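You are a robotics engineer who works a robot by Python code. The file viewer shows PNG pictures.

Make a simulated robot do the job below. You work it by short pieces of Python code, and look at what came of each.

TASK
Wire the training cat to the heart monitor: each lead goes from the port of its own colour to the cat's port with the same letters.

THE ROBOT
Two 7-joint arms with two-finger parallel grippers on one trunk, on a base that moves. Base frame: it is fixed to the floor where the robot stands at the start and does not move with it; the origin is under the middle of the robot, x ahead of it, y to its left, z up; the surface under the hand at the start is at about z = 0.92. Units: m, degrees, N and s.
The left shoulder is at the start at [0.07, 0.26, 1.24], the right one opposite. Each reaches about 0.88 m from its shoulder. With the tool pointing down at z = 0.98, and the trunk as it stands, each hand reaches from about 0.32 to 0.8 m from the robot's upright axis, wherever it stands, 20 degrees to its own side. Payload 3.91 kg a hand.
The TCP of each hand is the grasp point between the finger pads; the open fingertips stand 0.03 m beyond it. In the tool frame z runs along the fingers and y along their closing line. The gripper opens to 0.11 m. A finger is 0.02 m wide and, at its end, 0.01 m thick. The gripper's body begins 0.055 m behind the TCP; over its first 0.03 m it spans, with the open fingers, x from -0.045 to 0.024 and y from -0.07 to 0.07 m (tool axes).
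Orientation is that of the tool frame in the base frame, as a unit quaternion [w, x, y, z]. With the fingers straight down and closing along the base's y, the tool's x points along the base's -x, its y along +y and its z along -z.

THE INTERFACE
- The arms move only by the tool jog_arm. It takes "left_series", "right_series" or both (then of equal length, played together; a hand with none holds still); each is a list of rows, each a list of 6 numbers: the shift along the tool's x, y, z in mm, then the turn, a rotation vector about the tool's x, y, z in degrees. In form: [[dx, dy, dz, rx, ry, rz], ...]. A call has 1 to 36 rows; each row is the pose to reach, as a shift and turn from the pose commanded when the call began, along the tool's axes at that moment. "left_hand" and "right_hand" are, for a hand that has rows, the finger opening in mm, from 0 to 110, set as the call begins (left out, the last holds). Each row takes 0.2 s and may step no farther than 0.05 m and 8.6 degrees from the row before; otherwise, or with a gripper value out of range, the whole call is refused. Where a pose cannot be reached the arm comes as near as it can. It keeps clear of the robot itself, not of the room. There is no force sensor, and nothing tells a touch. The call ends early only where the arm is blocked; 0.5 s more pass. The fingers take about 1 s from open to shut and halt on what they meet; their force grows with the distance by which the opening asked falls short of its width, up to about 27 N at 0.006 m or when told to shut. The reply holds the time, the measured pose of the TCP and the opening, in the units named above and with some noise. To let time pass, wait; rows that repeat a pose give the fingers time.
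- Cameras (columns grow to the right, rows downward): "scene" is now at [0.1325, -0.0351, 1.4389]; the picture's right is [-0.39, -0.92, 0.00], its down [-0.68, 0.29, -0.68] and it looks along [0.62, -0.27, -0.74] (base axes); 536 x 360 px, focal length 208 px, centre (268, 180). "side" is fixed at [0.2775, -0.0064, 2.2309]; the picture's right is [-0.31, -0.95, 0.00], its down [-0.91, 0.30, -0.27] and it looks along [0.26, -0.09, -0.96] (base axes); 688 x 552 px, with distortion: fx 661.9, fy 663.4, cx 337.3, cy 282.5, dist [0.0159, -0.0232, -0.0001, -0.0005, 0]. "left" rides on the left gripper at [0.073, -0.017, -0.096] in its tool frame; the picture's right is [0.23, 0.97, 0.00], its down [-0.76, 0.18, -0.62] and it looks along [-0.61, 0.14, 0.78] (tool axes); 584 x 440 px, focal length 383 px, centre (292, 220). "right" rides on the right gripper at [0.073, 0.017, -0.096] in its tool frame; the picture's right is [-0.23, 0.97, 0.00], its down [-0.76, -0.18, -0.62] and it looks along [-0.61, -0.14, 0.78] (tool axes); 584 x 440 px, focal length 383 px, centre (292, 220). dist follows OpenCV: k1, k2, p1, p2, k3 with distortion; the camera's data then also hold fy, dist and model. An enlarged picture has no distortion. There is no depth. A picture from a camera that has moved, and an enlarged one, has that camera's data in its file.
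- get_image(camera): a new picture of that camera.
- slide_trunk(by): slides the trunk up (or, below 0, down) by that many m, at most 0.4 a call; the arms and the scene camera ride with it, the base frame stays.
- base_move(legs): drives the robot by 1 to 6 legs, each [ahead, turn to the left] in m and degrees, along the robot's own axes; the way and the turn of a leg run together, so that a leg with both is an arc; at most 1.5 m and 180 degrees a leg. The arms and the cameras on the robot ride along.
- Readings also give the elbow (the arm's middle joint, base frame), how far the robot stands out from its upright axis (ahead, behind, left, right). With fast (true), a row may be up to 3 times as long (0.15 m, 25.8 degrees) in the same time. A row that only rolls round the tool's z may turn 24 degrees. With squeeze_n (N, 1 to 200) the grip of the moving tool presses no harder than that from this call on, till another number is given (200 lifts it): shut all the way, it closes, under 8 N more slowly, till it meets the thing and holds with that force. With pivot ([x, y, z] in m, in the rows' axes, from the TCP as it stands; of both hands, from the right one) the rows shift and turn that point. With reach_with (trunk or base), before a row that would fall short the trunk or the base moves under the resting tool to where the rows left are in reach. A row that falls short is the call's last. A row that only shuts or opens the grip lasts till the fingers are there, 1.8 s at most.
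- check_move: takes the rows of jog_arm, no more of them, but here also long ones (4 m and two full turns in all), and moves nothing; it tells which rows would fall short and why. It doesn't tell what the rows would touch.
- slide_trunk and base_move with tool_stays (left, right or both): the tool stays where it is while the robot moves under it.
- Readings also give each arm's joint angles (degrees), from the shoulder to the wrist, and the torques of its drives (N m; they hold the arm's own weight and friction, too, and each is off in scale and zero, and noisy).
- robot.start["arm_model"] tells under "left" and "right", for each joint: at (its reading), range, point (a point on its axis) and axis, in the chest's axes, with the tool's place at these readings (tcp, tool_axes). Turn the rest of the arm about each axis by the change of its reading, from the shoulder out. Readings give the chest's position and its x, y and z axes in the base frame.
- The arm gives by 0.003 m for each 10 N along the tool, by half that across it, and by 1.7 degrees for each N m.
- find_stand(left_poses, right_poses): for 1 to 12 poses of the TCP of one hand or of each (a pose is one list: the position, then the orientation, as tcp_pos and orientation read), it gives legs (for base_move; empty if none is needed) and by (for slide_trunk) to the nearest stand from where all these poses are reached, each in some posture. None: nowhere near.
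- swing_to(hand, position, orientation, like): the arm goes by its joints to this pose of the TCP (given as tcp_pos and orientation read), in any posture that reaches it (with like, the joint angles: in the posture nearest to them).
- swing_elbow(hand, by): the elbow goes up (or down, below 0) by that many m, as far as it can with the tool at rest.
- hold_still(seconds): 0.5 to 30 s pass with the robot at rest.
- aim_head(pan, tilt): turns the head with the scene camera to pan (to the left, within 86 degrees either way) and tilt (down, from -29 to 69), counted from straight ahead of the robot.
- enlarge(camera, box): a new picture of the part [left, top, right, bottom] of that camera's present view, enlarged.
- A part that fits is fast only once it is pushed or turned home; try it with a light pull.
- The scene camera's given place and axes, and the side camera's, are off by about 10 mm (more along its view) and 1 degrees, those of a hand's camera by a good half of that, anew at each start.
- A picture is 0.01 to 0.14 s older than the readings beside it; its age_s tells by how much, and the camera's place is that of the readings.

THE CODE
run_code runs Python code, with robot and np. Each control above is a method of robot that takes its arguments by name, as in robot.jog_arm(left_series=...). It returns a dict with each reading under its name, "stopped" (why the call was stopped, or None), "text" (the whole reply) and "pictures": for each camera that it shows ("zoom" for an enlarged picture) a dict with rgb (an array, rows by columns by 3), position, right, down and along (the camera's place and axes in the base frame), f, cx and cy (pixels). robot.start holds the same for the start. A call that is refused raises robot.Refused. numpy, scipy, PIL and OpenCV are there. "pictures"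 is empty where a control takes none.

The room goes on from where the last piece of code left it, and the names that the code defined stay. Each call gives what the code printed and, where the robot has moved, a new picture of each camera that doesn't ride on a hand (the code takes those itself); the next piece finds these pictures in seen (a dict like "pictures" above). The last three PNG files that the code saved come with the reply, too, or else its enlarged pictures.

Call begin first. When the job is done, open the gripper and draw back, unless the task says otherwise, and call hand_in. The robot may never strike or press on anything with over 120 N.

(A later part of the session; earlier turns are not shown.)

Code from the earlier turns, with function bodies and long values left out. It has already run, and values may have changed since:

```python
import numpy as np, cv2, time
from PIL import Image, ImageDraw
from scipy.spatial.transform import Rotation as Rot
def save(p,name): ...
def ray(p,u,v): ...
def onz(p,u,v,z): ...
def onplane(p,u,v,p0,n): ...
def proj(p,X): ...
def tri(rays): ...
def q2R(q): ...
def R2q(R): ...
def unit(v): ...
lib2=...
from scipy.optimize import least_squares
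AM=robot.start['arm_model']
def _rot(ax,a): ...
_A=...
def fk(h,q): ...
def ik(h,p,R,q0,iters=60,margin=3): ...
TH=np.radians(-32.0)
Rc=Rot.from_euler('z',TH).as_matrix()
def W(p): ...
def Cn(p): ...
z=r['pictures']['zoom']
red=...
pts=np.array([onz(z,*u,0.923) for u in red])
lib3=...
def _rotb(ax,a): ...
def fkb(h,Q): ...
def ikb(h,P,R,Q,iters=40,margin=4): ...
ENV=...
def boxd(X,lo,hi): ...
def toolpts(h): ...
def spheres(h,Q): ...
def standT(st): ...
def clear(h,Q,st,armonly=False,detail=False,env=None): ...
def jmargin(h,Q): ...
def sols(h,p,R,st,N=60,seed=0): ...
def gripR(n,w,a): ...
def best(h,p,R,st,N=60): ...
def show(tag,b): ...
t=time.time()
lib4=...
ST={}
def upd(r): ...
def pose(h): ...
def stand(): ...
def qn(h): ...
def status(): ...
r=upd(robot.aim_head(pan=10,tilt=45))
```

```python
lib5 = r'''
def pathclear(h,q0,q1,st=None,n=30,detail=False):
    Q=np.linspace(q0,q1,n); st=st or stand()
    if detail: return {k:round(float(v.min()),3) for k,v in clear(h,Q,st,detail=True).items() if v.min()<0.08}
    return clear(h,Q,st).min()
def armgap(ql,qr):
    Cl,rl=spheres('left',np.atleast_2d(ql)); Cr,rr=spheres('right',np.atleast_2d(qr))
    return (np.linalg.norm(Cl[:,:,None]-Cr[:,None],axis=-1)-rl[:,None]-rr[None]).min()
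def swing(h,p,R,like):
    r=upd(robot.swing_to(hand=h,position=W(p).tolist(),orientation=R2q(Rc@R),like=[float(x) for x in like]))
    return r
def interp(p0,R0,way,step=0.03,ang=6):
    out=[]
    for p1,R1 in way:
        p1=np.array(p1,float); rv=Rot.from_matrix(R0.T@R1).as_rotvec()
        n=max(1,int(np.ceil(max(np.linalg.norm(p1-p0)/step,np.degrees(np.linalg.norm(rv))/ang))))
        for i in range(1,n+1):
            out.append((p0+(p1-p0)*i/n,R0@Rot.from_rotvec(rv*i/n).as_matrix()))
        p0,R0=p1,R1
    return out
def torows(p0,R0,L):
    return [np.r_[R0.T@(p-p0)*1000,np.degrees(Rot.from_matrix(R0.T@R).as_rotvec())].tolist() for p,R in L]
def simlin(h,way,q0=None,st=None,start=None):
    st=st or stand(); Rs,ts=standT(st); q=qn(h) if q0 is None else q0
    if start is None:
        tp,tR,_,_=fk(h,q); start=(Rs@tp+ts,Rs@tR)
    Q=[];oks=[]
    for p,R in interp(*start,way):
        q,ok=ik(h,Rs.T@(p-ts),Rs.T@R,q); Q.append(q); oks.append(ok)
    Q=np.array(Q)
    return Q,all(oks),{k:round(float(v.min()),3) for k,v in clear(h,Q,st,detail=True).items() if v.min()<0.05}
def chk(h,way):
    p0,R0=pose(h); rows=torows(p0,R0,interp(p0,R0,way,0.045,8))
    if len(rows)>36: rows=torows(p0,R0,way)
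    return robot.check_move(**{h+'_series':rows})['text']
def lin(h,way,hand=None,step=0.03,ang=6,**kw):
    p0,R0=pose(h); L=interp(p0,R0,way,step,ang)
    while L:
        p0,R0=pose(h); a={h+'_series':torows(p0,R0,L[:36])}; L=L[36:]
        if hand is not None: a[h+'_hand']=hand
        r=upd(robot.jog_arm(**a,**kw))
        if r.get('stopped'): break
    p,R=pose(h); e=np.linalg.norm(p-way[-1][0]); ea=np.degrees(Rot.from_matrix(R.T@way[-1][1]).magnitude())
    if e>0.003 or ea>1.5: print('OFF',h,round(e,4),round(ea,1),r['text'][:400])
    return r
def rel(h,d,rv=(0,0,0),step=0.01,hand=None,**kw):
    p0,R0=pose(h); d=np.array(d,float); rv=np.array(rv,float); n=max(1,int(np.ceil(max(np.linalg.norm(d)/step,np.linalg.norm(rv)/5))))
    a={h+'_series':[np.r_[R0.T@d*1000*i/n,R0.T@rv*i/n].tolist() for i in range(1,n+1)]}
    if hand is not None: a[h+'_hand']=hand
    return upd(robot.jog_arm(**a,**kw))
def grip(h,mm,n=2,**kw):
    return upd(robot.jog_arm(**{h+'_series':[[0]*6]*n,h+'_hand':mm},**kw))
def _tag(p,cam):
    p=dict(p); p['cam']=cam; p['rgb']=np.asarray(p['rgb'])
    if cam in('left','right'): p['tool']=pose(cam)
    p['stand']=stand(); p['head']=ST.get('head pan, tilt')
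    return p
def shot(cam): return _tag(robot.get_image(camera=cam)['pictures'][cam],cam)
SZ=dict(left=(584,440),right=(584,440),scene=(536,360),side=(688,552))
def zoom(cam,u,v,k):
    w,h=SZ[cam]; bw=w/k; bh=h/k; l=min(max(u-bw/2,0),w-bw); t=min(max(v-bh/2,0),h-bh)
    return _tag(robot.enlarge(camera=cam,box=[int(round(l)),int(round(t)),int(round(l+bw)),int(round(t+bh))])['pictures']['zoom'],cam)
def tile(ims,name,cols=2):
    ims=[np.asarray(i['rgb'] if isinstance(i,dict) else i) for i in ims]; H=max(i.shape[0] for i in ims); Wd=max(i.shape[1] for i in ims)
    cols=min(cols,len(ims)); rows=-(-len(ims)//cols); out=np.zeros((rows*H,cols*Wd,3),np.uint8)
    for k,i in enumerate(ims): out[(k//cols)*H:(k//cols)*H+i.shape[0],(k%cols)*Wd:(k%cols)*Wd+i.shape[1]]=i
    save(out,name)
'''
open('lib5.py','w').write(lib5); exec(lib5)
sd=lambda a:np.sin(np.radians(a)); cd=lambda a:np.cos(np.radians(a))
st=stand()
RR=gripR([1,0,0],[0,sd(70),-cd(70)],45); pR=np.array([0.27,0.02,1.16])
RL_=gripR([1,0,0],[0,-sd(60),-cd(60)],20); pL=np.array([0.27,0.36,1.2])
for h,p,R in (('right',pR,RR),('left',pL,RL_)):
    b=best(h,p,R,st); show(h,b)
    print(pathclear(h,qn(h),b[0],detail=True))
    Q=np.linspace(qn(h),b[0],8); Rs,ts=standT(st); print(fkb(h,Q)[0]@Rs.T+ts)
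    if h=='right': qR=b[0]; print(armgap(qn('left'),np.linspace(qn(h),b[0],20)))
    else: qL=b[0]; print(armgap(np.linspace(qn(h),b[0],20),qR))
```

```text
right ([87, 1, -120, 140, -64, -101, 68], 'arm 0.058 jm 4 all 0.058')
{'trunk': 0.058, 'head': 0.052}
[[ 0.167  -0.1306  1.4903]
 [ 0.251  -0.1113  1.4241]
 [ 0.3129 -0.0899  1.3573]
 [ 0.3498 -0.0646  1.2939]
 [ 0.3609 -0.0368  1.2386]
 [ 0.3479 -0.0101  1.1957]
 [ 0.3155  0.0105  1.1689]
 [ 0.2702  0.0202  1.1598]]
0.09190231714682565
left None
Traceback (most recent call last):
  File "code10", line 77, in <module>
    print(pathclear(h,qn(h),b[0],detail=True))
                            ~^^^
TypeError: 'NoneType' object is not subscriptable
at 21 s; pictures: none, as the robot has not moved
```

```python
RR=gripR([1,0.6,0],[0,0.5,-1],40); pR=np.array([0.40,-0.15,1.2])
RL_=gripR([1,0,0],[0,-0.3,-1],45); pL=np.array([0.36,0.48,1.25])
for h,p,R in (('right',pR,RR),('left',pL,RL_)):
    b=best(h,p,R,st); show(h,b)
    print(pathclear(h,qn(h),b[0],detail=True))
    Q=np.linspace(qn(h),b[0],8); Rs,ts=standT(st); print(fkb(h,Q)[0]@Rs.T+ts)
    if h=='right': qR=b[0]; print(armgap(qn('left'),np.linspace(qn(h),b[0],20)))
    else: qL=b[0]; print(armgap(np.linspace(qn(h),b[0],20),qR))
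```

```text
right ([56, 44, -44, 127, -67, -25, -51], 'arm 0.242 jm 17 all 0.224')
{'head': 0.052}
[[ 0.167  -0.1306  1.4903]
 [ 0.2137 -0.1131  1.4546]
 [ 0.2543 -0.0953  1.4184]
 [ 0.2913 -0.0822  1.3824]
 [ 0.3261 -0.0784  1.345 ]
 [ 0.3582 -0.0874  1.3033]
 [ 0.3844 -0.1112  1.255 ]
 [ 0.4    -0.15    1.2   ]]
0.10255679369067607
left ([140, 23, 126, 124, 64, -8, -40], 'arm 0.210 jm 20 all 0.153')
{'head': -0.06}
[[ 0.1745  0.1154  1.5186]
 [ 0.0501  0.0078  1.5913]
 [-0.1612  0.0333  1.6693]
 [-0.3365  0.2356  1.6817]
 [-0.3435  0.5186  1.5832]
 [-0.1533  0.7049  1.4092]
 [ 0.1316  0.6789  1.2654]
 [ 0.3599  0.4801  1.2501]]
0.3536599246992255
at 21 s; pictures: none, as the robot has not moved
```

```python
lib6 = r'''
QN=np.array([40,30,-50,100,0,0,0.])
def best(h,p,R,st,N=60,ref=None,wref=0.5):
    Q=sols(h,p,R,st,N)
    if ref is not None:
        Rs,ts=standT(st); q,ok=ik(h,Rs.T@(np.array(p)-ts),Rs.T@R,ref)
        if ok: Q=np.vstack([Q,q])
    Q=Q[(Q[:,2]<40)] if len(Q) else Q
    if len(Q)==0: return None
    c=clear(h,Q,st,armonly=True); j=jmargin(h,Q); s=np.minimum(c/0.05,1)*1.0+np.minimum(j/25,1); s[c<0.01]-=5
    s-=0.3*np.linalg.norm((Q-QN)[:,:3],axis=1)/100
    if ref is not None: s-=wref*np.linalg.norm(Q-ref,axis=1)/100
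    i=np.argmax(s); return Q[i],c[i],j[i],clear(h,Q[i],st)[0]
def other(h): return 'left' if h=='right' else 'right'
def goswing(h,p,R,like=None,minc=0.02,dry=False,wref=0.5):
    st=stand(); b=best(h,np.array(p),R,st,ref=qn(h) if like is None else like,wref=wref if like is None else 5)
    if b is None: print('no IK'); return None
    Q=np.linspace(qn(h),b[0],30); c=clear(h,Q,st).min(); g=armgap(Q,qn('right')) if h=='left' else armgap(qn('left'),Q)
    show(h,b); print(' path',pathclear(h,qn(h),b[0],detail=True),'gap %.3f'%g)
    if dry or c<minc or g<0.02: print(' not moved'); return None
    return swing(h,p,R,b[0])
'''
open('lib6.py','w').write(lib6); exec(lib6)
goswing('right',pR,RR); goswing('left',pL,RL_); status()
a=shot('right'); b=shot('left'); tile([b,a],'a.png')
```

```text
right ([56, 44, -44, 127, -67, -25, -51], 'arm 0.242 jm 17 all 0.224')
 path {'head': 0.052} gap 0.102
left ([88, 93, -78, 125, -53, -7, -52], 'arm 0.210 jm 19 all 0.153')
 path {'head': 0.048} gap 0.354
stand [-0.12   0.001 -0.732  1.392] t 27.7
left [0.3612 0.4796 1.2494] z [ 0.71  -0.198 -0.676] x [0.704 0.205 0.68 ] w 0.11 q [94.0, 93.0, -84.0, 125.0, -52.0, -8.0, -52.0] clr 0.152
right [ 0.3999 -0.1503  1.1996] z [ 0.525  0.611 -0.593] x [0.707 0.075 0.704] w 0.11 q [56.0, 44.0, -45.0, 127.0, -66.0, -25.0, -52.0] clr 0.224
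at 28 s; pictures: scene, side, a.png
```

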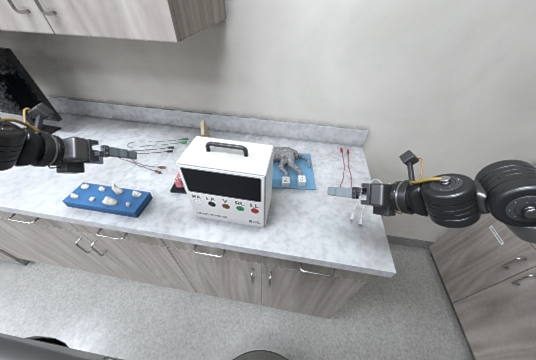

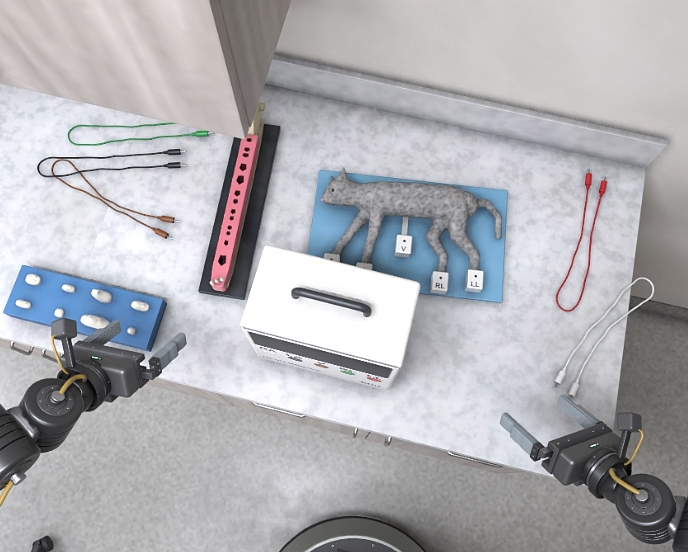

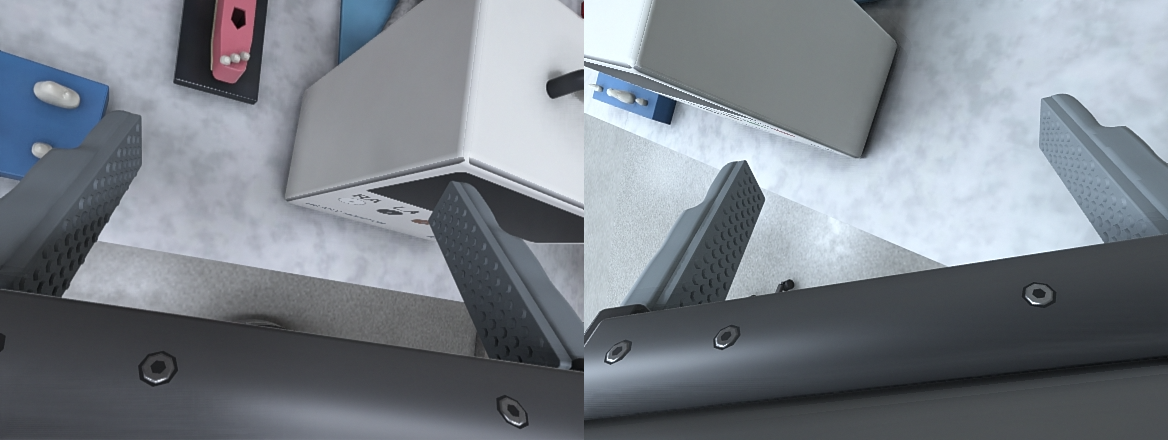

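```python
a=zoom('scene',375,185,4); b=zoom('scene',85,140,4)
tile([b,a],'a.png')
c=zoom('side',575,440,4); save(c,'b.png')
print(a['f'],c['f'])
```

```text
830.9 2637.9
at 28 s; pictures: a.png, b.png
```

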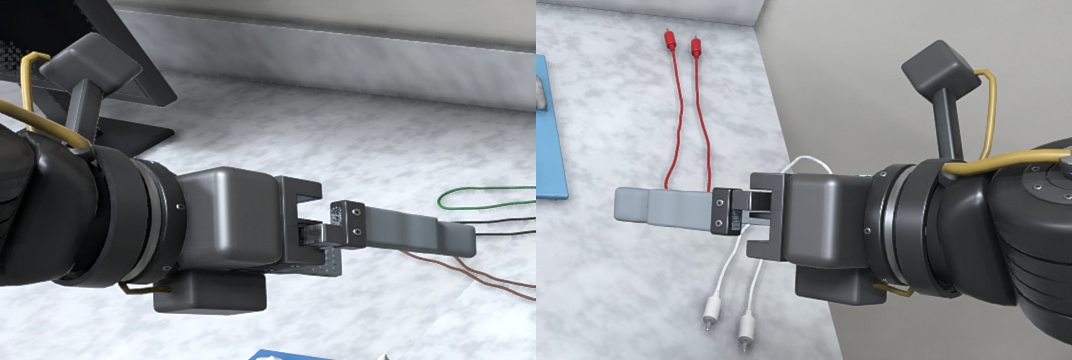

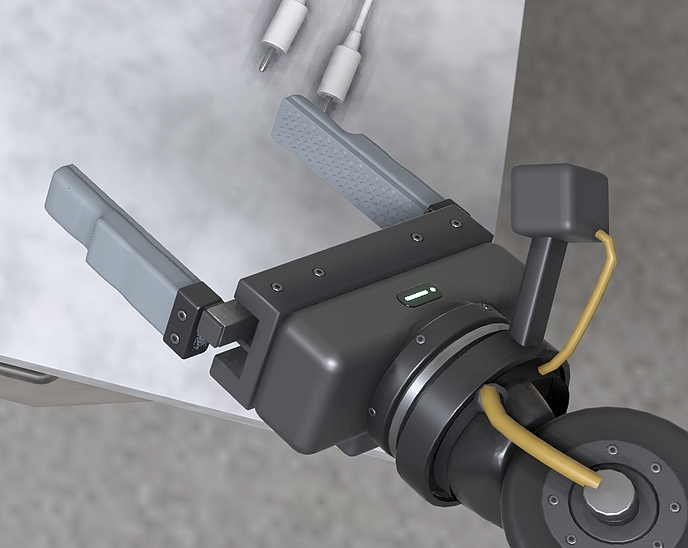

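```python
lib7 = r'''
CAMP=dict(left=np.array([0.073,-0.017,-0.096]),right=np.array([0.073,0.017,-0.096]))
def toolpts(h):
    L=[];r=[]
    for x in (-0.019,0.019):
        for y in (-0.065,-0.03,0,0.03,0.065):
            for z in (-0.06,-0.085,-0.11): L.append([x,y,z]); r.append(0.006)
    for y in (-0.03,0,0.03):
        for z in (-0.08,-0.12): L.append([-0.04,y,z]); r.append(0.006)
    L.append([0.085,(-1 if h=='left' else 1)*0.02,-0.115]); r.append(0.026)
    return np.array(L),np.array(r)
def lookpose(h,T,dist,vd,roll):
    vd=unit(vd); vt=unit(np.array([0,0,0.025])-CAMP[h])
    a=unit(np.cross(vt,[0,1,0])); At=np.c_[vt,a,np.cross(vt,a)]
    ref=np.array([0,0,1.]) if abs(vd[2])<0.8 else np.array([1.,0,0])
    b=unit(ref-vd*(ref@vd)); b=Rot.from_rotvec(vd*np.radians(roll)).apply(b)
    R=np.c_[vd,-b,np.cross(vd,-b)]@At.T
    return np.array(T)-vd*dist-R@CAMP[h],R
def fingclear(p,R,w=0.11):
    L=np.array([[x,s*(w/2+t),z] for x in(-0.01,0.01) for s in(-1,1) for t in (0,0.012) for z in(0.03,0,-0.03)])
    X=p+L@R.T; return min(boxd(X,*b).min() for b in ENV.values())
def findlook(h,T,dist,vd,rolls=range(-180,180,20),st=None,minc=0.035,verbose=False):
    st=st or stand(); out=[]
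    for ro in rolls:
        p,R=lookpose(h,T,dist,vd,ro)
        if fingclear(p,R)<minc: continue
        b=best(h,p,R,st,N=20,ref=qn(h))
        if b is None or b[3]<minc or b[2]<8: continue
        out.append((np.linalg.norm(b[0]-qn(h))/100-min(b[2],25)/25,ro,p,R,b))
    out.sort(key=lambda x:x[0])
    if verbose:
        for o in out: show(o[1],o[4])
    return out[0] if out else None
def cproj(p,X): return proj(p,W(X) if np.ndim(X)==1 else np.array(X)@Rc.T)
'''
open('lib7.py','w').write(lib7); exec(lib7)
o=findlook('right',[0.67,0.02,0.975],0.28,[0.35,0.3,-1],verbose=True)
print(o[2],o[3])
```

```text
-20 ([62, 12, -65, 77, -33, -50, -92], 'arm 0.094 jm 35 all 0.049')
-40 ([59, 15, -58, 76, -33, -37, -116], 'arm 0.122 jm 38 all 0.068')
-60 ([61, 16, -57, 70, -39, -22, -134], 'arm 0.145 jm 38 all 0.092')
-80 ([69, 16, -67, 60, -42, -2, -146], 'arm 0.162 jm 26 all 0.118')
-100 ([85, 13, -109, 51, -20, 28, -137], 'arm 0.171 jm 35 all 0.121')
-120 ([87, 3, -124, 32, -14, 52, -145], 'arm 0.174 jm 23 all 0.121')
[ 0.6072 -0.024   1.1148] [[ 0.5798  0.284   0.7636]
 [ 0.1247 -0.9572  0.2613]
 [ 0.8051 -0.0562 -0.5904]]
at 28 s; pictures: none, as the robot has not moved
```

```python
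p,R=lookpose('right',[0.67,0.02,0.975],0.28,[0.35,0.3,-1],-60)
Q,ok,c=simlin('right',[(p,R)]); print(ok,c,Q[-1].round())
print(chk('right',[(p,R)]))
lin('right',[(p,R)]); status()
a=shot('right')
CATP=dict(RA=[0.6345,0.253,0.975],LA=[0.632,0.1844,0.975],V=[0.7079,0.1175,0.975],RL=[0.6522,0.0326,0.975],LL=[0.6723,-0.032,0.975])
for k,v in CATP.items(): print(k,cproj(a,v))
z=zoom('right',*cproj(a,CATP['RL']),6)
tile([a,z],'a.png')
```

```text
True {} [  62.   16.  -60.   70.  -38.  -21. -132.]
every row is in reach
stand [-0.12   0.002 -0.732  1.392] t 30.1
left [0.3602 0.4788 1.2504] z [ 0.71  -0.203 -0.675] x [0.705 0.2   0.681] w 0.11 q [94.0, 93.0, -84.0, 125.0, -53.0, -8.0, -52.0] clr 0.151
right [ 0.6118 -0.032   1.1146] z [ 0.603  0.576 -0.552] x [0.193 0.566 0.802] w 0.11 q [62.0, 17.0, -61.0, 70.0, -37.0, -20.0, -131.0] clr 0.091
RA [58.8487 14.1006]
LA [107.5269  66.8955]
V [237.5831  64.5074]
RL [259.6132 179.623 ]
LL [343.9322 222.8021]
at 30 s; pictures: scene, side, a.png
```

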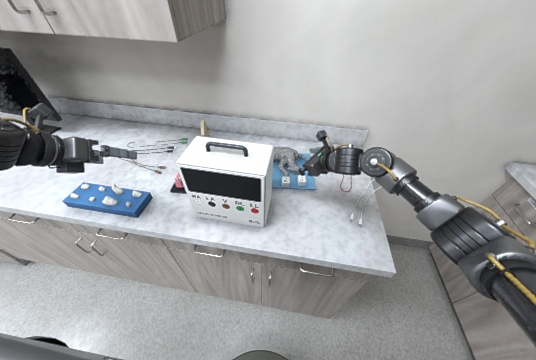

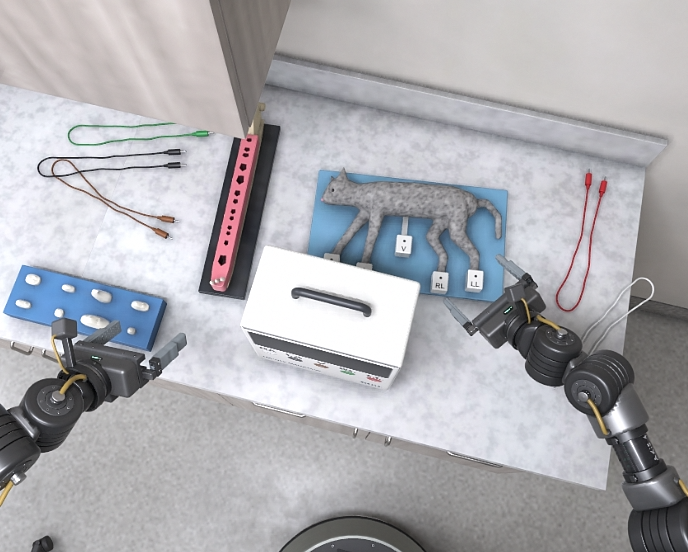

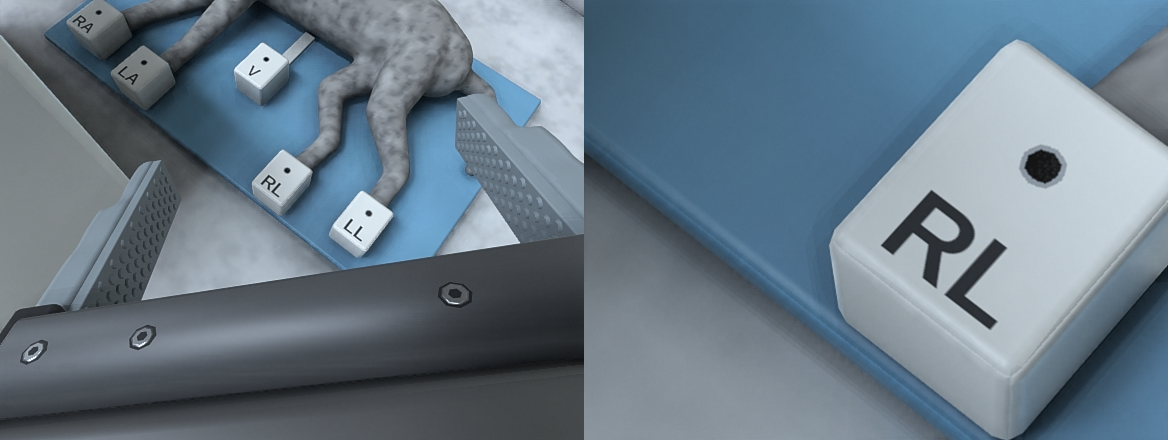

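```python
lib8 = r'''
CORR={c:np.zeros(6) for c in SZ}
def camof(p,corr=None):
    c=CORR[p['cam']] if corr is None else corr
    A=Rc.T@np.c_[p['right'],p['down'],p['along']]; u,_,vt=np.linalg.svd(A); A=u@vt
    return Cn(p['position'])+A@c[:3], A@Rot.from_rotvec(c[3:]).as_matrix()
def pj(p,X,corr=None):
    o,A=camof(p,corr); d=(np.array(X)-o)@A
    return np.stack([p['cx']+p['f']*d[...,0]/d[...,2],p['cy']+p.get('fy',p['f'])*d[...,1]/d[...,2]],-1)
def rayc(p,u,v):
    o,A=camof(p); return o,unit(A@np.array([(u-p['cx'])/p['f'],(v-p['cy'])/p.get('fy',p['f']),1]))
def atz(p,u,v,z):
    o,d=rayc(p,u,v); return o+d*(z-o[2])/d[2]
def depth(p,X):
    o,A=camof(p); return float((np.array(X)-o)@A[:,2])
def zoomat(cam,X,k=6,base=None):
    b=base or shot(cam); return zoom(cam,*pj(b,X),k)
def findhole(p,X,rad=0.015,dia=0.0044):
    g=cv2.GaussianBlur(cv2.cvtColor(p['rgb'].astype(np.uint8),cv2.COLOR_RGB2GRAY),(0,0),1.0); uv=pj(p,X); s=p['f']/depth(p,X); D=dia*s
    cands=[]
    for th in range(25,150,10):
        cs,_=cv2.findContours((g<th).astype(np.uint8),cv2.RETR_LIST,cv2.CHAIN_APPROX_NONE)
        for c in cs:
            if len(c)<12: continue
            (x,y),(a,b),an=cv2.fitEllipse(c); A=cv2.contourArea(c)
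            if not(0.72*D<max(a,b)<1.25*D) or min(a,b)<0.25*D or A<0.9*np.pi*a*b/4 or A>1.1*np.pi*a*b/4: continue
            if cv2.contourArea(cv2.convexHull(c))>1.12*A: continue
            if np.hypot(x-uv[0],y-uv[1])>rad*s or g[int(round(y)),int(round(x))]>=th: continue
            cands.append((x,y))
    if not cands: return None
    c=np.array(cands); n=(np.linalg.norm(c[:,None]-c[None],axis=-1)<0.15*D).sum(1)-np.linalg.norm(c-uv,axis=1)/(rad*s)
    i=np.argmax(n); return np.median(c[np.linalg.norm(c-c[i],axis=1)<0.15*D],0)+0.5
def crop(p,uv,r=50,mark=True,size=100):
    im=Image.fromarray(p['rgb'].astype(np.uint8)).crop((int(uv[0]-r),int(uv[1]-r),int(uv[0]+r),int(uv[1]+r))).resize((size,size))
    if mark:
        d=ImageDraw.Draw(im); x=(uv[0]-int(uv[0]-r))*size/2/r; y=(uv[1]-int(uv[1]-r))*size/2/r; d.line([x-3,y,x+3,y],fill=(0,255,255)); d.line([x,y-3,x,y+3],fill=(0,255,255))
    return np.array(im)
OBS=[]
def collect(cam,names,rad=0.015):
    b=shot(cam); th=[]; w,h=SZ[cam]
    for n in names:
        X=PT[n]; uv=pj(b,X)
        if depth(b,X)<0 or not(3<uv[0]<w-3 and 3<uv[1]<h-3): continue
        z=zoom(cam,*uv,6); f=findhole(z,X,rad)
        if f is not None:
            OBS.append((n,{k:v for k,v in z.items() if k!='rgb'},f)); th.append(crop(z,f))
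        else: th.append(crop(z,pj(z,X),r=100,mark=False)//2)
    return b,th
'''
open('lib8.py','w').write(lib8); exec(lib8)
PT={'c'+k:np.array(v) for k,v in CATP.items()}
for k,y in zip(['RA','LA','V','RL','LL'],[0.305,0.258,0.211,0.164,0.1175]): PT['m'+k]=np.array([0.41,y,1.057])
CN=[k for k in PT if k[0]=='c']; MN=[k for k in PT if k[0]=='m']
TH_=[]
b,th=collect('right',CN,0.03); TH_+=th
b,th=collect('side',CN); TH_+=th
b,th=collect('scene',list(PT),0.03); TH_+=th
tile(TH_,'a.png',10)
save(zoomat('scene',PT['mV'],6),'b.png')
```

```text
at 30 s; pictures: a.png, b.png
```

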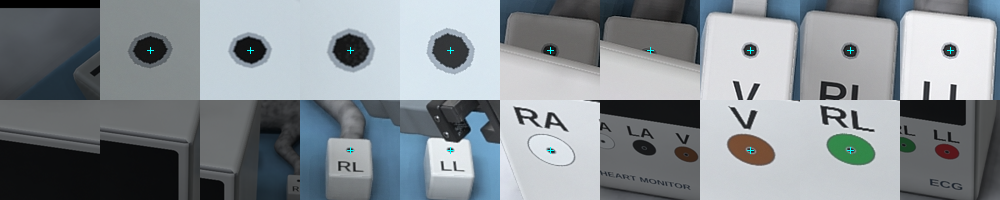

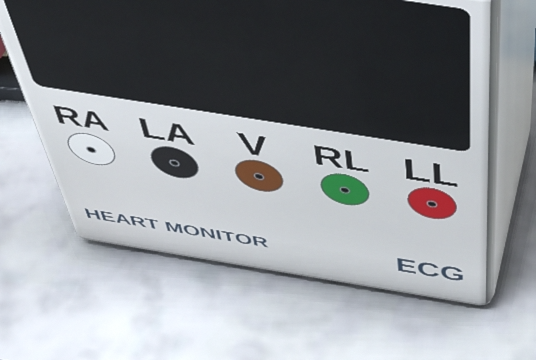

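```python
OBS[:]=[o for o in OBS if not(o[1]['cam']=='side' and o[0] in('cRA','cLA'))]
lib9=r'''
def safelin(h,way,minc=0.02,w=None,**kw):
    Q,ok,c=simlin(h,way); p0,R0=pose(h)
    fc=min(fingclear(p,R,ST[h+'_gripper_width'] if w is None else w) for p,R in interp(p0,R0,way))
    g=armgap(Q,qn('right')) if h=='left' else armgap(qn('left'),Q)
    t=chk(h,way)
    if (c and min(c.values())<minc) or fc<minc or g<0.015 or 'every row is in reach' not in t:
        print('NOT MOVED',ok,c,'fing %.3f gap %.3f'%(fc,g),Q[-1].round(),t[:300]); return False
    r=lin(h,way,**kw); return not r.get('stopped')
'''
open('lib9.py','w').write(lib9); exec(lib9)
TH_=[]
for T,d,vd,ro in [([0.67,0.02,0.975],0.19,[0.35,0.3,-1],-60),([0.67,0.05,0.975],0.25,[0.0,0.5,-1],-100),([0.67,0.0,0.975],0.22,[0.6,0.1,-1],-25),([0.66,0.05,0.975],0.30,[0.6,0.6,-1],-60)]:
    p,R=lookpose('right',T,d,vd,ro)
    if safelin('right',[(p,R)]):
        robot.hold_still(seconds=0.5); upd(robot.hold_still(seconds=0.5))
        b,th=collect('right',CN,0.03); TH_+=th
tile(TH_,'a.png',10); status()
```

```text
NOT MOVED False {} fing 0.027 gap 0.523 [  76.   -4. -120.    7.   -0.   71. -113.] right hand would fall short: row 4, 5, 6 (row 4: the arm is stretched; short by 0.011 m and 7.0 degrees; no clear posture reaches the last pose from here; it does with the base 0.1 m ahead and 0.0 to the left and the trunk moved by -0.15; with reach_with the robot looks for a place from which the ro
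stand [-0.12   0.001 -0.732  1.392] t 39.3
left [0.3615 0.4809 1.2506] z [ 0.71  -0.202 -0.675] x [0.704 0.202 0.681] w 0.11 q [94.0, 93.0, -84.0, 125.0, -52.0, -8.0, -52.0] clr 0.152
right [ 0.5798 -0.0424  1.1054] z [ 0.301  0.856 -0.421] x [-0.58   0.515  0.631] w 0.11 q [72.0, 22.0, -88.0, 63.0, -22.0, 22.0, -163.0] clr 0.126
at 39 s; pictures: scene, side, a.png
```

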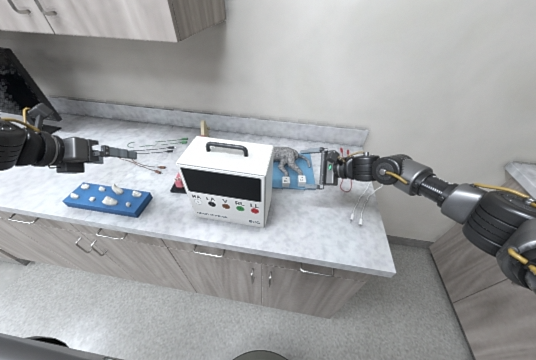

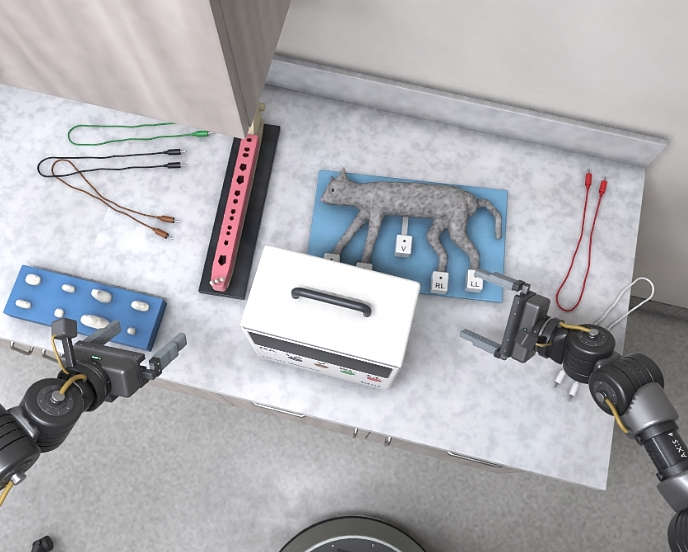

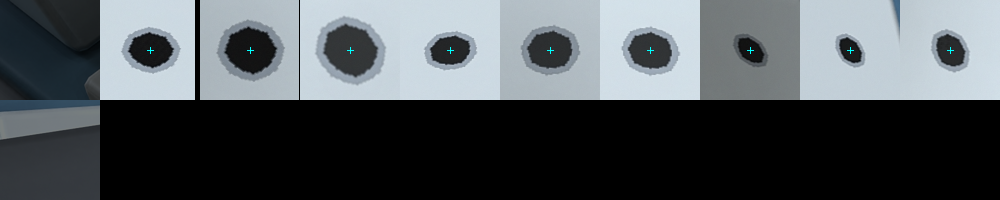

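```python
p,R=pose('right'); safelin('right',[(np.array([0.40,-0.12,1.15]),RR)])
for T,d,vd in [([0.41,0.17,1.057],0.25,[1,0.9,-0.6]),([0.41,0.2,1.057],0.22,[1,0.4,-0.7]),([0.41,0.17,1.057],0.22,[1,1.2,0.0])]:
    print(vd); o=findlook('right',T,d,vd,verbose=True)
for T,d,vd in [([0.41,0.25,1.057],0.25,[1,-0.9,-0.6]),([0.41,0.2,1.057],0.22,[1,-0.3,-0.7]),([0.41,0.25,1.057],0.22,[1,-1.2,0.0])]:
    print('L',vd); o=findlook('left',T,d,vd,verbose=True)
```

```text
[1, 0.9, -0.6]
-140 ([98, 9, -125, 114, -7, -22, 158], 'arm 0.096 jm 14 all 0.070')
-120 ([88, 17, -122, 113, 2, -20, 160], 'arm 0.107 jm 12 all 0.073')
-100 ([77, 21, -117, 112, 11, -18, 163], 'arm 0.119 jm 9 all 0.071')
[1, 0.4, -0.7]
-120 ([100, -6, -128, 108, -9, -38, -155], 'arm 0.079 jm 17 all 0.055')
-140 ([102, -8, -119, 104, -28, -28, -163], 'arm 0.070 jm 9 all 0.051')
[1, 1.2, 0.0]
-80 ([55, 15, -117, 80, 44, 21, 160], 'arm 0.036 jm 12 all 0.036')
L [1, -0.9, -0.6]
0 ([25, 71, -92, 114, 56, 16, -131], 'arm 0.148 jm 28 all 0.121')
140 ([42, 75, -50, 113, -50, 20, 108], 'arm 0.096 jm 31 all 0.070')
-20 ([-19, 60, -30, 122, 30, 6, -125], 'arm 0.164 jm 22 all 0.132')
120 ([37, 75, -50, 107, -41, 31, 121], 'arm 0.107 jm 37 all 0.073')
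-40 ([-18, 59, -33, 130, 34, -10, -114], 'arm 0.182 jm 14 all 0.136')
100 ([29, 75, -49, 104, -29, 39, 137], 'arm 0.119 jm 35 all 0.071')
80 ([15, 73, -41, 102, -17, 44, 155], 'arm 0.113 jm 17 all 0.078')
L [1, -0.3, -0.7]
140 ([68, 65, -79, 131, -46, -17, 153], 'arm 0.078 jm 13 all 0.058')
120 ([50, 69, -66, 130, -33, -13, 157], 'arm 0.088 jm 14 all 0.061')
160 ([81, 57, -88, 132, -59, -21, 152], 'arm 0.076 jm 12 all 0.051')
L [1, -1.2, 0.0]
-80 ([-21, 41, -14, 119, 12, -2, -72], 'arm 0.130 jm 25 all 0.074')
at 43 s; pictures: scene, side
```

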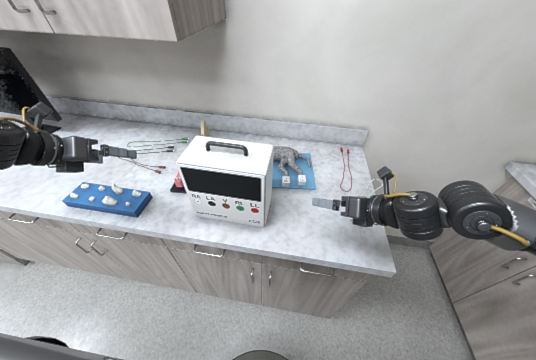

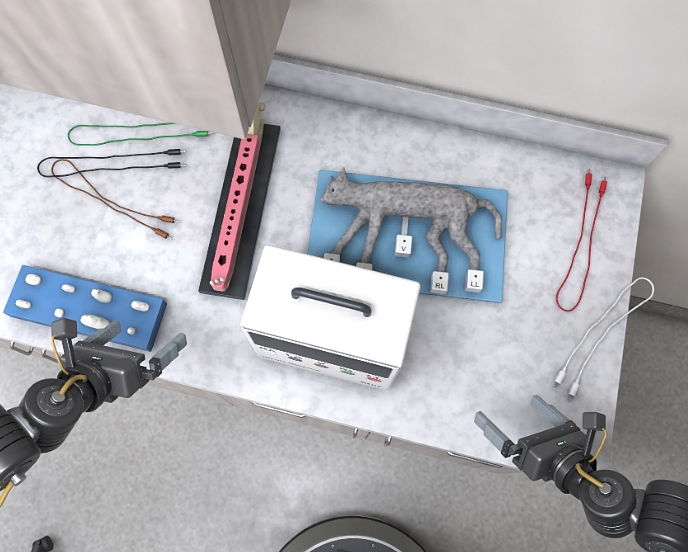

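```python
TH_=[]; IM=[]
for T,d,vd,ro in [([0.41,0.25,1.057],0.25,[1,-0.9,-0.6],-20),([0.41,0.25,1.057],0.22,[1,-1.2,-0.1],-70),([0.41,0.24,1.057],0.3,[1,-0.8,-0.2],-50)]:
    p,R=lookpose('left',T,d,vd,ro)
    if safelin('left',[(p,R)]):
        upd(robot.hold_still(seconds=0.5))
        b,th=collect('left',MN,0.02); TH_+=th; IM.append(b)
safelin('left',[(np.array([0.30,0.5,1.2]),pose('left')[1])])
for y,ro,x in [(0.12,60,0.31),(0.17,85,0.33)]:
    R=gripR([1,0,0],[0,sd(ro),-cd(ro)],35)
    if safelin('right',[(np.array([0.32,0.0,1.1]),R),(np.array([x,y,1.07]),R)]):
        upd(robot.hold_still(seconds=0.5))
        b,th=collect('right',MN,0.02); TH_+=th; IM.append(b)
tile(TH_,'a.png',10); status()
tile([cv2.resize(i['rgb'],None,fx=.6,fy=.6,interpolation=cv2.INTER_AREA) for i in IM],'b.png',3)
```

```text
NOT MOVED True {'trunk': -0.04} fing 0.063 gap 0.321 [   6.   -4.  -66.  110.   43.  -40. -130.] every row is in reach
NOT MOVED True {'trunk': -0.035} fing 0.050 gap 0.303 [ 11.  -5. -69.  96.  35. -20. -95.] every row is in reach
stand [-0.12   0.002 -0.732  1.392] t 52.1
left [0.301  0.5011 1.1997] z [ 0.975 -0.187  0.119] x [0.06 0.74 0.67] w 0.11 q [-2.0, 91.0, -68.0, 122.0, 74.0, 2.0, -70.0] clr 0.168
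right [ 0.3991 -0.1215  1.1509] z [ 0.532  0.606 -0.591] x [0.704 0.071 0.707] w 0.11 q [64.0, 46.0, -73.0, 125.0, -42.0, -31.0, -58.0] clr 0.187
at 52 s; pictures: scene, side, a.png, b.png
```

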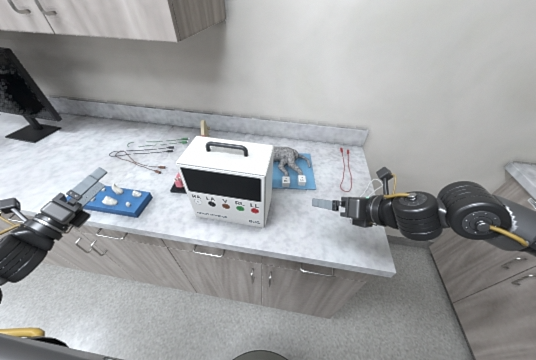

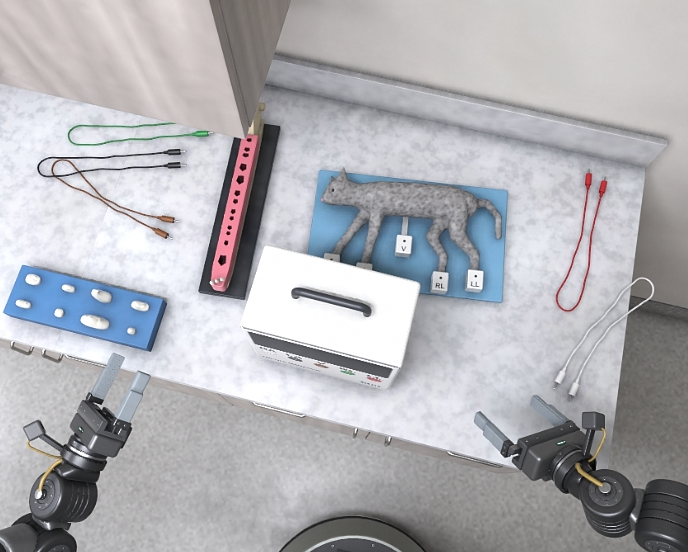

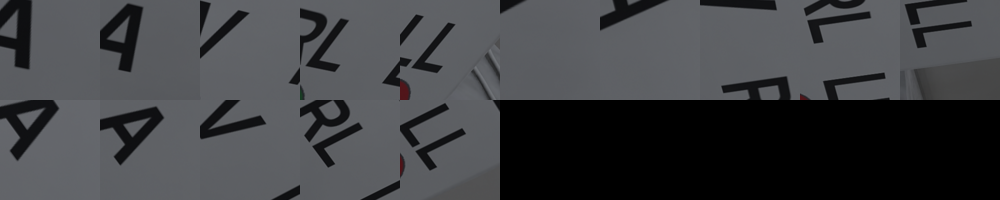

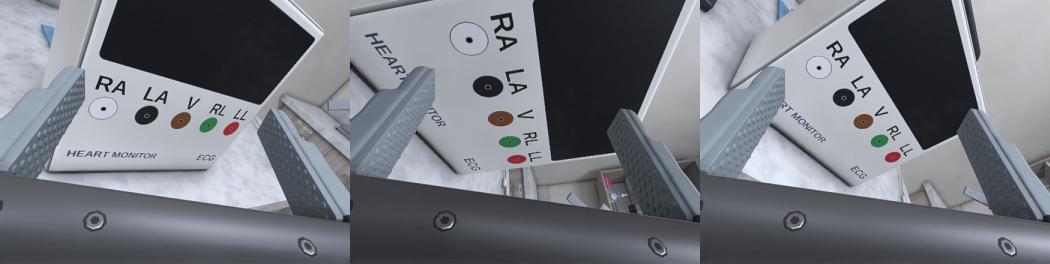

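```python
lib10=r'''
def bundle(OBS,verbose=True):
    names=sorted(set(o[0] for o in OBS)); cams=list(SZ)
    def key(o): return (o[1]['cam'],)+tuple(np.round(o[1]['position'],4))+tuple(np.round(o[1]['along'],3))
    views=sorted(set(key(o) for o in OBS if o[1]['cam']!='side')); vi=[views.index(key(o)) if o[1]['cam']!='side' else -1 for o in OBS]
    sig=dict(left=[.004]*3+[.007]*3,right=[.004]*3+[.007]*3,scene=[.01,.01,.015]+[.015]*3,side=[.01,.01,.015]+[.015]*3)
    vs=np.array([0.0007]*3+[0.003]*3); nP=len(names)*3
    def f(x):
        P=x[:nP].reshape(-1,3); c=x[nP:nP+24].reshape(4,6); V=x[nP+24:].reshape(-1,6); r=[]
        for o,k in zip(OBS,vi):
            cc=c[cams.index(o[1]['cam'])]+(V[k] if k>=0 else 0)
            r.append((pj(o[1],P[names.index(o[0])],cc)-o[2])/(o[3] if len(o)>3 else 1.0))
        return np.r_[np.concatenate(r),(c/np.array([sig[k] for k in cams])).ravel(),(V/vs).ravel(),(P-np.array([PT[n] for n in names])).ravel()/0.1]
    x0=np.r_[np.array([PT[n] for n in names]).ravel(),np.array([CORR[c] for c in cams]).ravel(),np.zeros(6*len(views))]
    s=least_squares(f,x0,loss='soft_l1',f_scale=2.0,x_scale=0.001,max_nfev=30)
    sdv=np.sqrt(np.diag(np.linalg.inv(s.jac.T@s.jac)))
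    for i,n in enumerate(names): PT[n]=s.x[3*i:3*i+3].copy()
    for i,c in enumerate(cams): CORR[c]=s.x[nP+6*i:nP+6*i+6].copy()
    if verbose:
        for i,n in enumerate(names): print(n,PT[n],(sdv[3*i:3*i+3]*1000).round(1))
        for i,c in enumerate(cams): print(c,(CORR[c][:3]*1000).round(1),np.degrees(CORR[c][3:]).round(2),(sdv[nP+6*i:nP+6*i+3]*1000).round(1))
        e=np.linalg.norm(s.fun[:2*len(OBS)].reshape(-1,2),axis=1); print('res rms %.2f'%np.sqrt((e**2).mean()),[(OBS[i][0],OBS[i][1]['cam'],e[i].round(1)) for i in np.where(e>3)[0]])
        V=s.x[nP+24:].reshape(-1,6); print('view rms',(V[:,:3].std()*1000).round(2),np.degrees(V[:,3:].std()).round(2))
'''
open('lib10.py','w').write(lib10); exec(lib10)
man=[[(102,108),(146,115),(180,121),(208,125),(231,129)],[(119,39),(138,86.5),(150,119),(160,142),(166,159)],[(119,68),(143,98),(163,121),(179,141.5),(193,157)]]
MAN=[]
for im,m in zip(IM,man):
    for n,uv in zip(MN,m): MAN.append((n,{k:v for k,v in im.items() if k!='rgb'},(np.array(uv)+0.5)/0.6,1.2))
bundle(OBS+MAN)
```

```text
cLA [0.6459 0.1801 0.9647] [1.9 2.7 3.9]
cLL [ 0.6854 -0.0401  0.9622] [1.6 1.5 3.5]
cRL [0.6651 0.0275 0.9626] [1.4 1.5 3.3]
cV [0.7241 0.1143 0.9636] [1.9 2.  3.6]
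mLA [0.4169 0.2625 1.0401] [5.3 3.4 4.4]
mLL [0.4108 0.1191 1.0421] [5.8 5.6 4.9]
mRA [0.4193 0.3114 1.0394] [5.1 3.1 4.3]
mRL [0.4155 0.1622 1.0403] [4.4 2.4 4.5]
mV [0.4169 0.212  1.0396] [4.5 2.6 4.4]
left [10.9 -1.1  0.4] [0.2  0.32 0.05] [4.5 2.7 3.5]
right [-5.2  7.1 -7.6] [ 0.02 -0.31 -0.23] [1.3 1.5 3.5]
scene [ 3.2  4.6 -6.1] [ 0.05  0.4  -0.45] [7.9 7.3 7.8]
side [ 1.9 -4.8  2. ] [0.41 0.16 0.06] [ 8.8  9.2 10.8]
res rms 0.69 []
view rms 1.47 0.14
at 52 s; pictures: none, as the robot has not moved
```

```python
lib9=r'''
def safelin(h,way,minc=0.02,w=None,**kw):
    Q,ok,c=simlin(h,way); p0,R0=pose(h); c={k:v for k,v in c.items() if k not in('trunk','head')}
    fc=min(fingclear(p,R,ST[h+'_gripper_width'] if w is None else w) for p,R in interp(p0,R0,way))
    g=armgap(Q,qn('right')) if h=='left' else armgap(qn('left'),Q)
    t=chk(h,way)
    if (c and min(c.values())<minc) or fc<minc or g<0.015 or 'every row is in reach' not in t:
        print('NOT MOVED',ok,c,'fing %.3f gap %.3f'%(fc,g),Q[-1].round(),t[:400]); return False
    r=lin(h,way,**kw); return not r.get('stopped')
def settle(t=0.5): return upd(robot.hold_still(seconds=t))
'''
open('lib9.py','w').write(lib9); exec(lib9)
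ENV['monitor']=([0.41,0.085,0.9],[0.565,0.345,1.2]); ENV['handle']=([0.47,0.135,1.2],[0.51,0.29,1.25]); ENV['ports']=([0.6,-0.06,0.9],[0.75,0.28,0.964]); ENV['cat']=([0.75,-0.06,0.9],[0.89,0.32,0.99])
TH_=[]; IM=[]
for T,d,vd,ro in [([0.41,0.25,1.04],0.25,[1,-0.9,-0.6],-20),([0.41,0.25,1.04],0.22,[1,-1.2,-0.1],-70)]:
    p,R=lookpose('left',T,d,vd,ro)
    if safelin('left',[(p,R)]):
        settle(); b,th=collect('left',MN,0.012); TH_+=th; IM.append(b)
safelin('left',[(np.array([0.30,0.5,1.2]),pose('left')[1])])
for i,(y,ro,x) in enumerate([(0.12,60,0.31),(0.17,85,0.33)]):
    R=gripR([1,0,0],[0,sd(ro),-cd(ro)],35)
    if safelin('right',([(np.array([0.32,0.0,1.1]),R)] if i==0 else [])+[(np.array([x,y,1.06]),R)]):
        settle(); b,th=collect('right',MN,0.012); TH_+=th; IM.append(b)
tile(TH_,'a.png',10); status()
tile([cv2.resize(i['rgb'],None,fx=.6,fy=.6,interpolation=cv2.INTER_AREA) for i in IM[2:]],'b.png',3)
```

```text
stand [-0.121  0.002 -0.732  1.392] t 65.8
left [0.3007 0.5003 1.2023] z [ 0.944 -0.328  0.028] x [0.292 0.875 0.386] w 0.11 q [-5.0, 97.0, -65.0, 119.0, 68.0, 8.0, -43.0] clr 0.176
right [0.3289 0.1685 1.0612] z [ 0.819  0.572 -0.055] x [ 0.574 -0.816  0.068] w 0.11 q [8.0, -6.0, -64.0, 95.0, 30.0, -17.0, -97.0] clr -0.044
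at 66 s; pictures: scene, side, a.png, b.png
```

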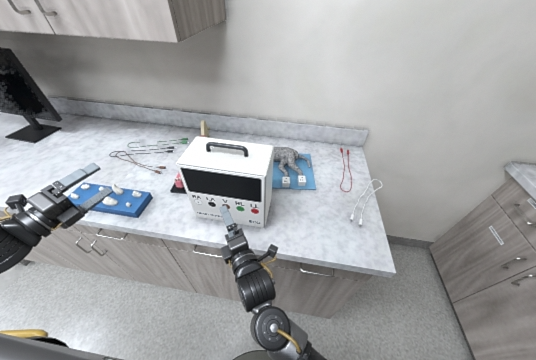

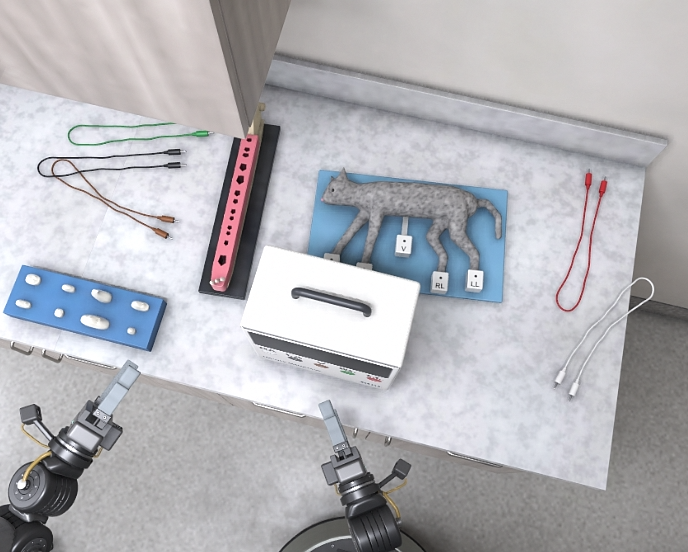

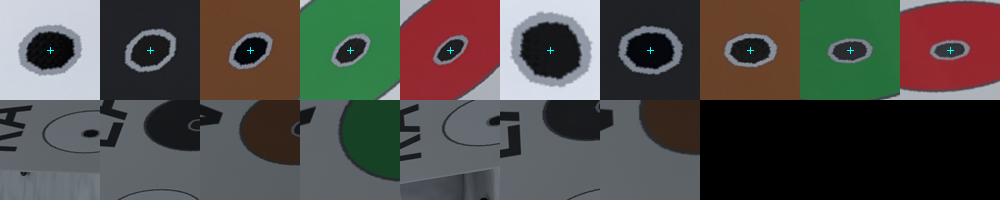

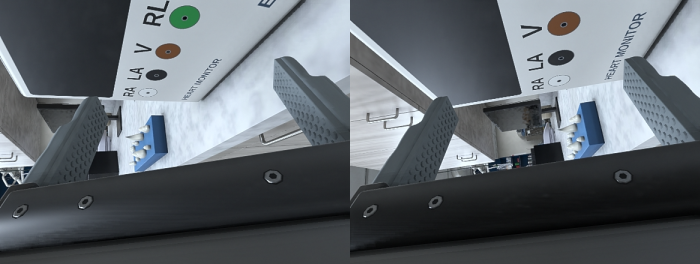

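```python
bundle(OBS,False)
TH_=[]
b,th=collect('right',MN,0.02); TH_+=th
for (y,ro,x,a) in [(0.10,60,0.335,35),(0.06,100,0.32,25)]:
    R=gripR([1,0,0],[0,sd(ro),-cd(ro)],a)
    if safelin('right',[(np.array([x,y,1.06]),R)]):
        settle(); b,th=collect('right',MN,0.02); TH_+=th
b,th=collect('scene',MN+['cRL','cLL'],0.01); TH_+=th
tile(TH_,'a.png',10)
bundle(OBS)
```

```text
cLA [0.6487 0.1834 0.9575] [1.5 2.4 2.7]
cLL [ 0.6878 -0.0393  0.9572] [1.3 1.1 2.2]
cRL [0.6673 0.0286 0.9576] [1.2 1.1 2. ]
cV [0.7272 0.1164 0.9574] [1.6 1.5 2.2]
mLA [0.4264 0.2662 1.0259] [1.4 1.2 1. ]
mLL [0.424  0.1158 1.0256] [1.4 1.  0.9]
mRA [0.4271 0.3166 1.026 ] [1.5 1.6 1. ]
mRL [0.4248 0.1658 1.0256] [1.4 1.  0.9]
mV [0.4256 0.216  1.0258] [1.3 1.  0.9]
left [-0.6 -2.4  2.8] [ 0.15 -0.22 -0.04] [1.4 1.5 2.9]
right [-5.1  6.7 -3.3] [-0.14 -0.35 -0.32] [0.9 1.3 1.6]
scene [-0.5  4.4 -0.6] [-0.09  0.71 -0.79] [5.3 5.7 4.1]
side [ 0.8 -2.7 -3.1] [ 0.52  0.11 -0.01] [8.8 9.  9.6]
res rms 0.21 []
view rms 0.28 0.05
at 70 s; pictures: scene, side, a.png
```

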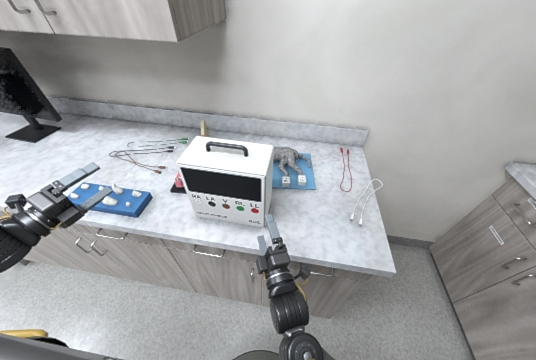

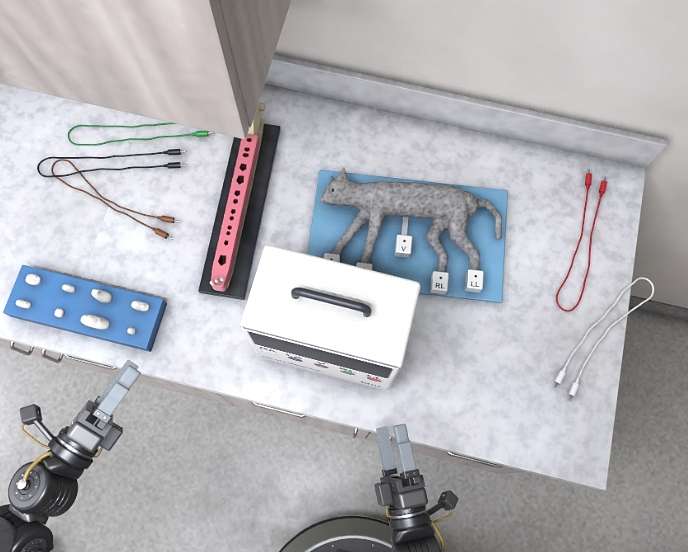

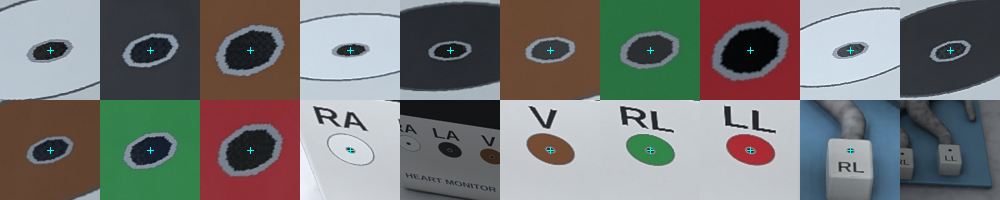

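```python
z=zoomat('side',PT['mV'],4); save(z,'a.png'); zs1=z
print([pj(z,PT[n]).round(1) for n in MN])
z=zoom('side',205,190,4); save(z,'b.png'); zs2=z
z=zoomat('scene',[0.7,0.62,0.93],3); save(z,'c.png'); zs3=z
s=shot('scene')
print(atz(s,35,133,0.93),atz(s,5,137,0.93),atz(s,60,128,0.93))
```

```text
[array([132.2, 221. ]), array([236.8, 248.3]), array([341.9, 275.7]), array([447.3, 303.2]), array([553. , 330.9])]
[0.8046 1.4545 0.93  ] [0.7412 1.5729 0.93  ] [0.8757 1.3655 0.93  ]
at 70 s; pictures: a.png, b.png, c.png
```

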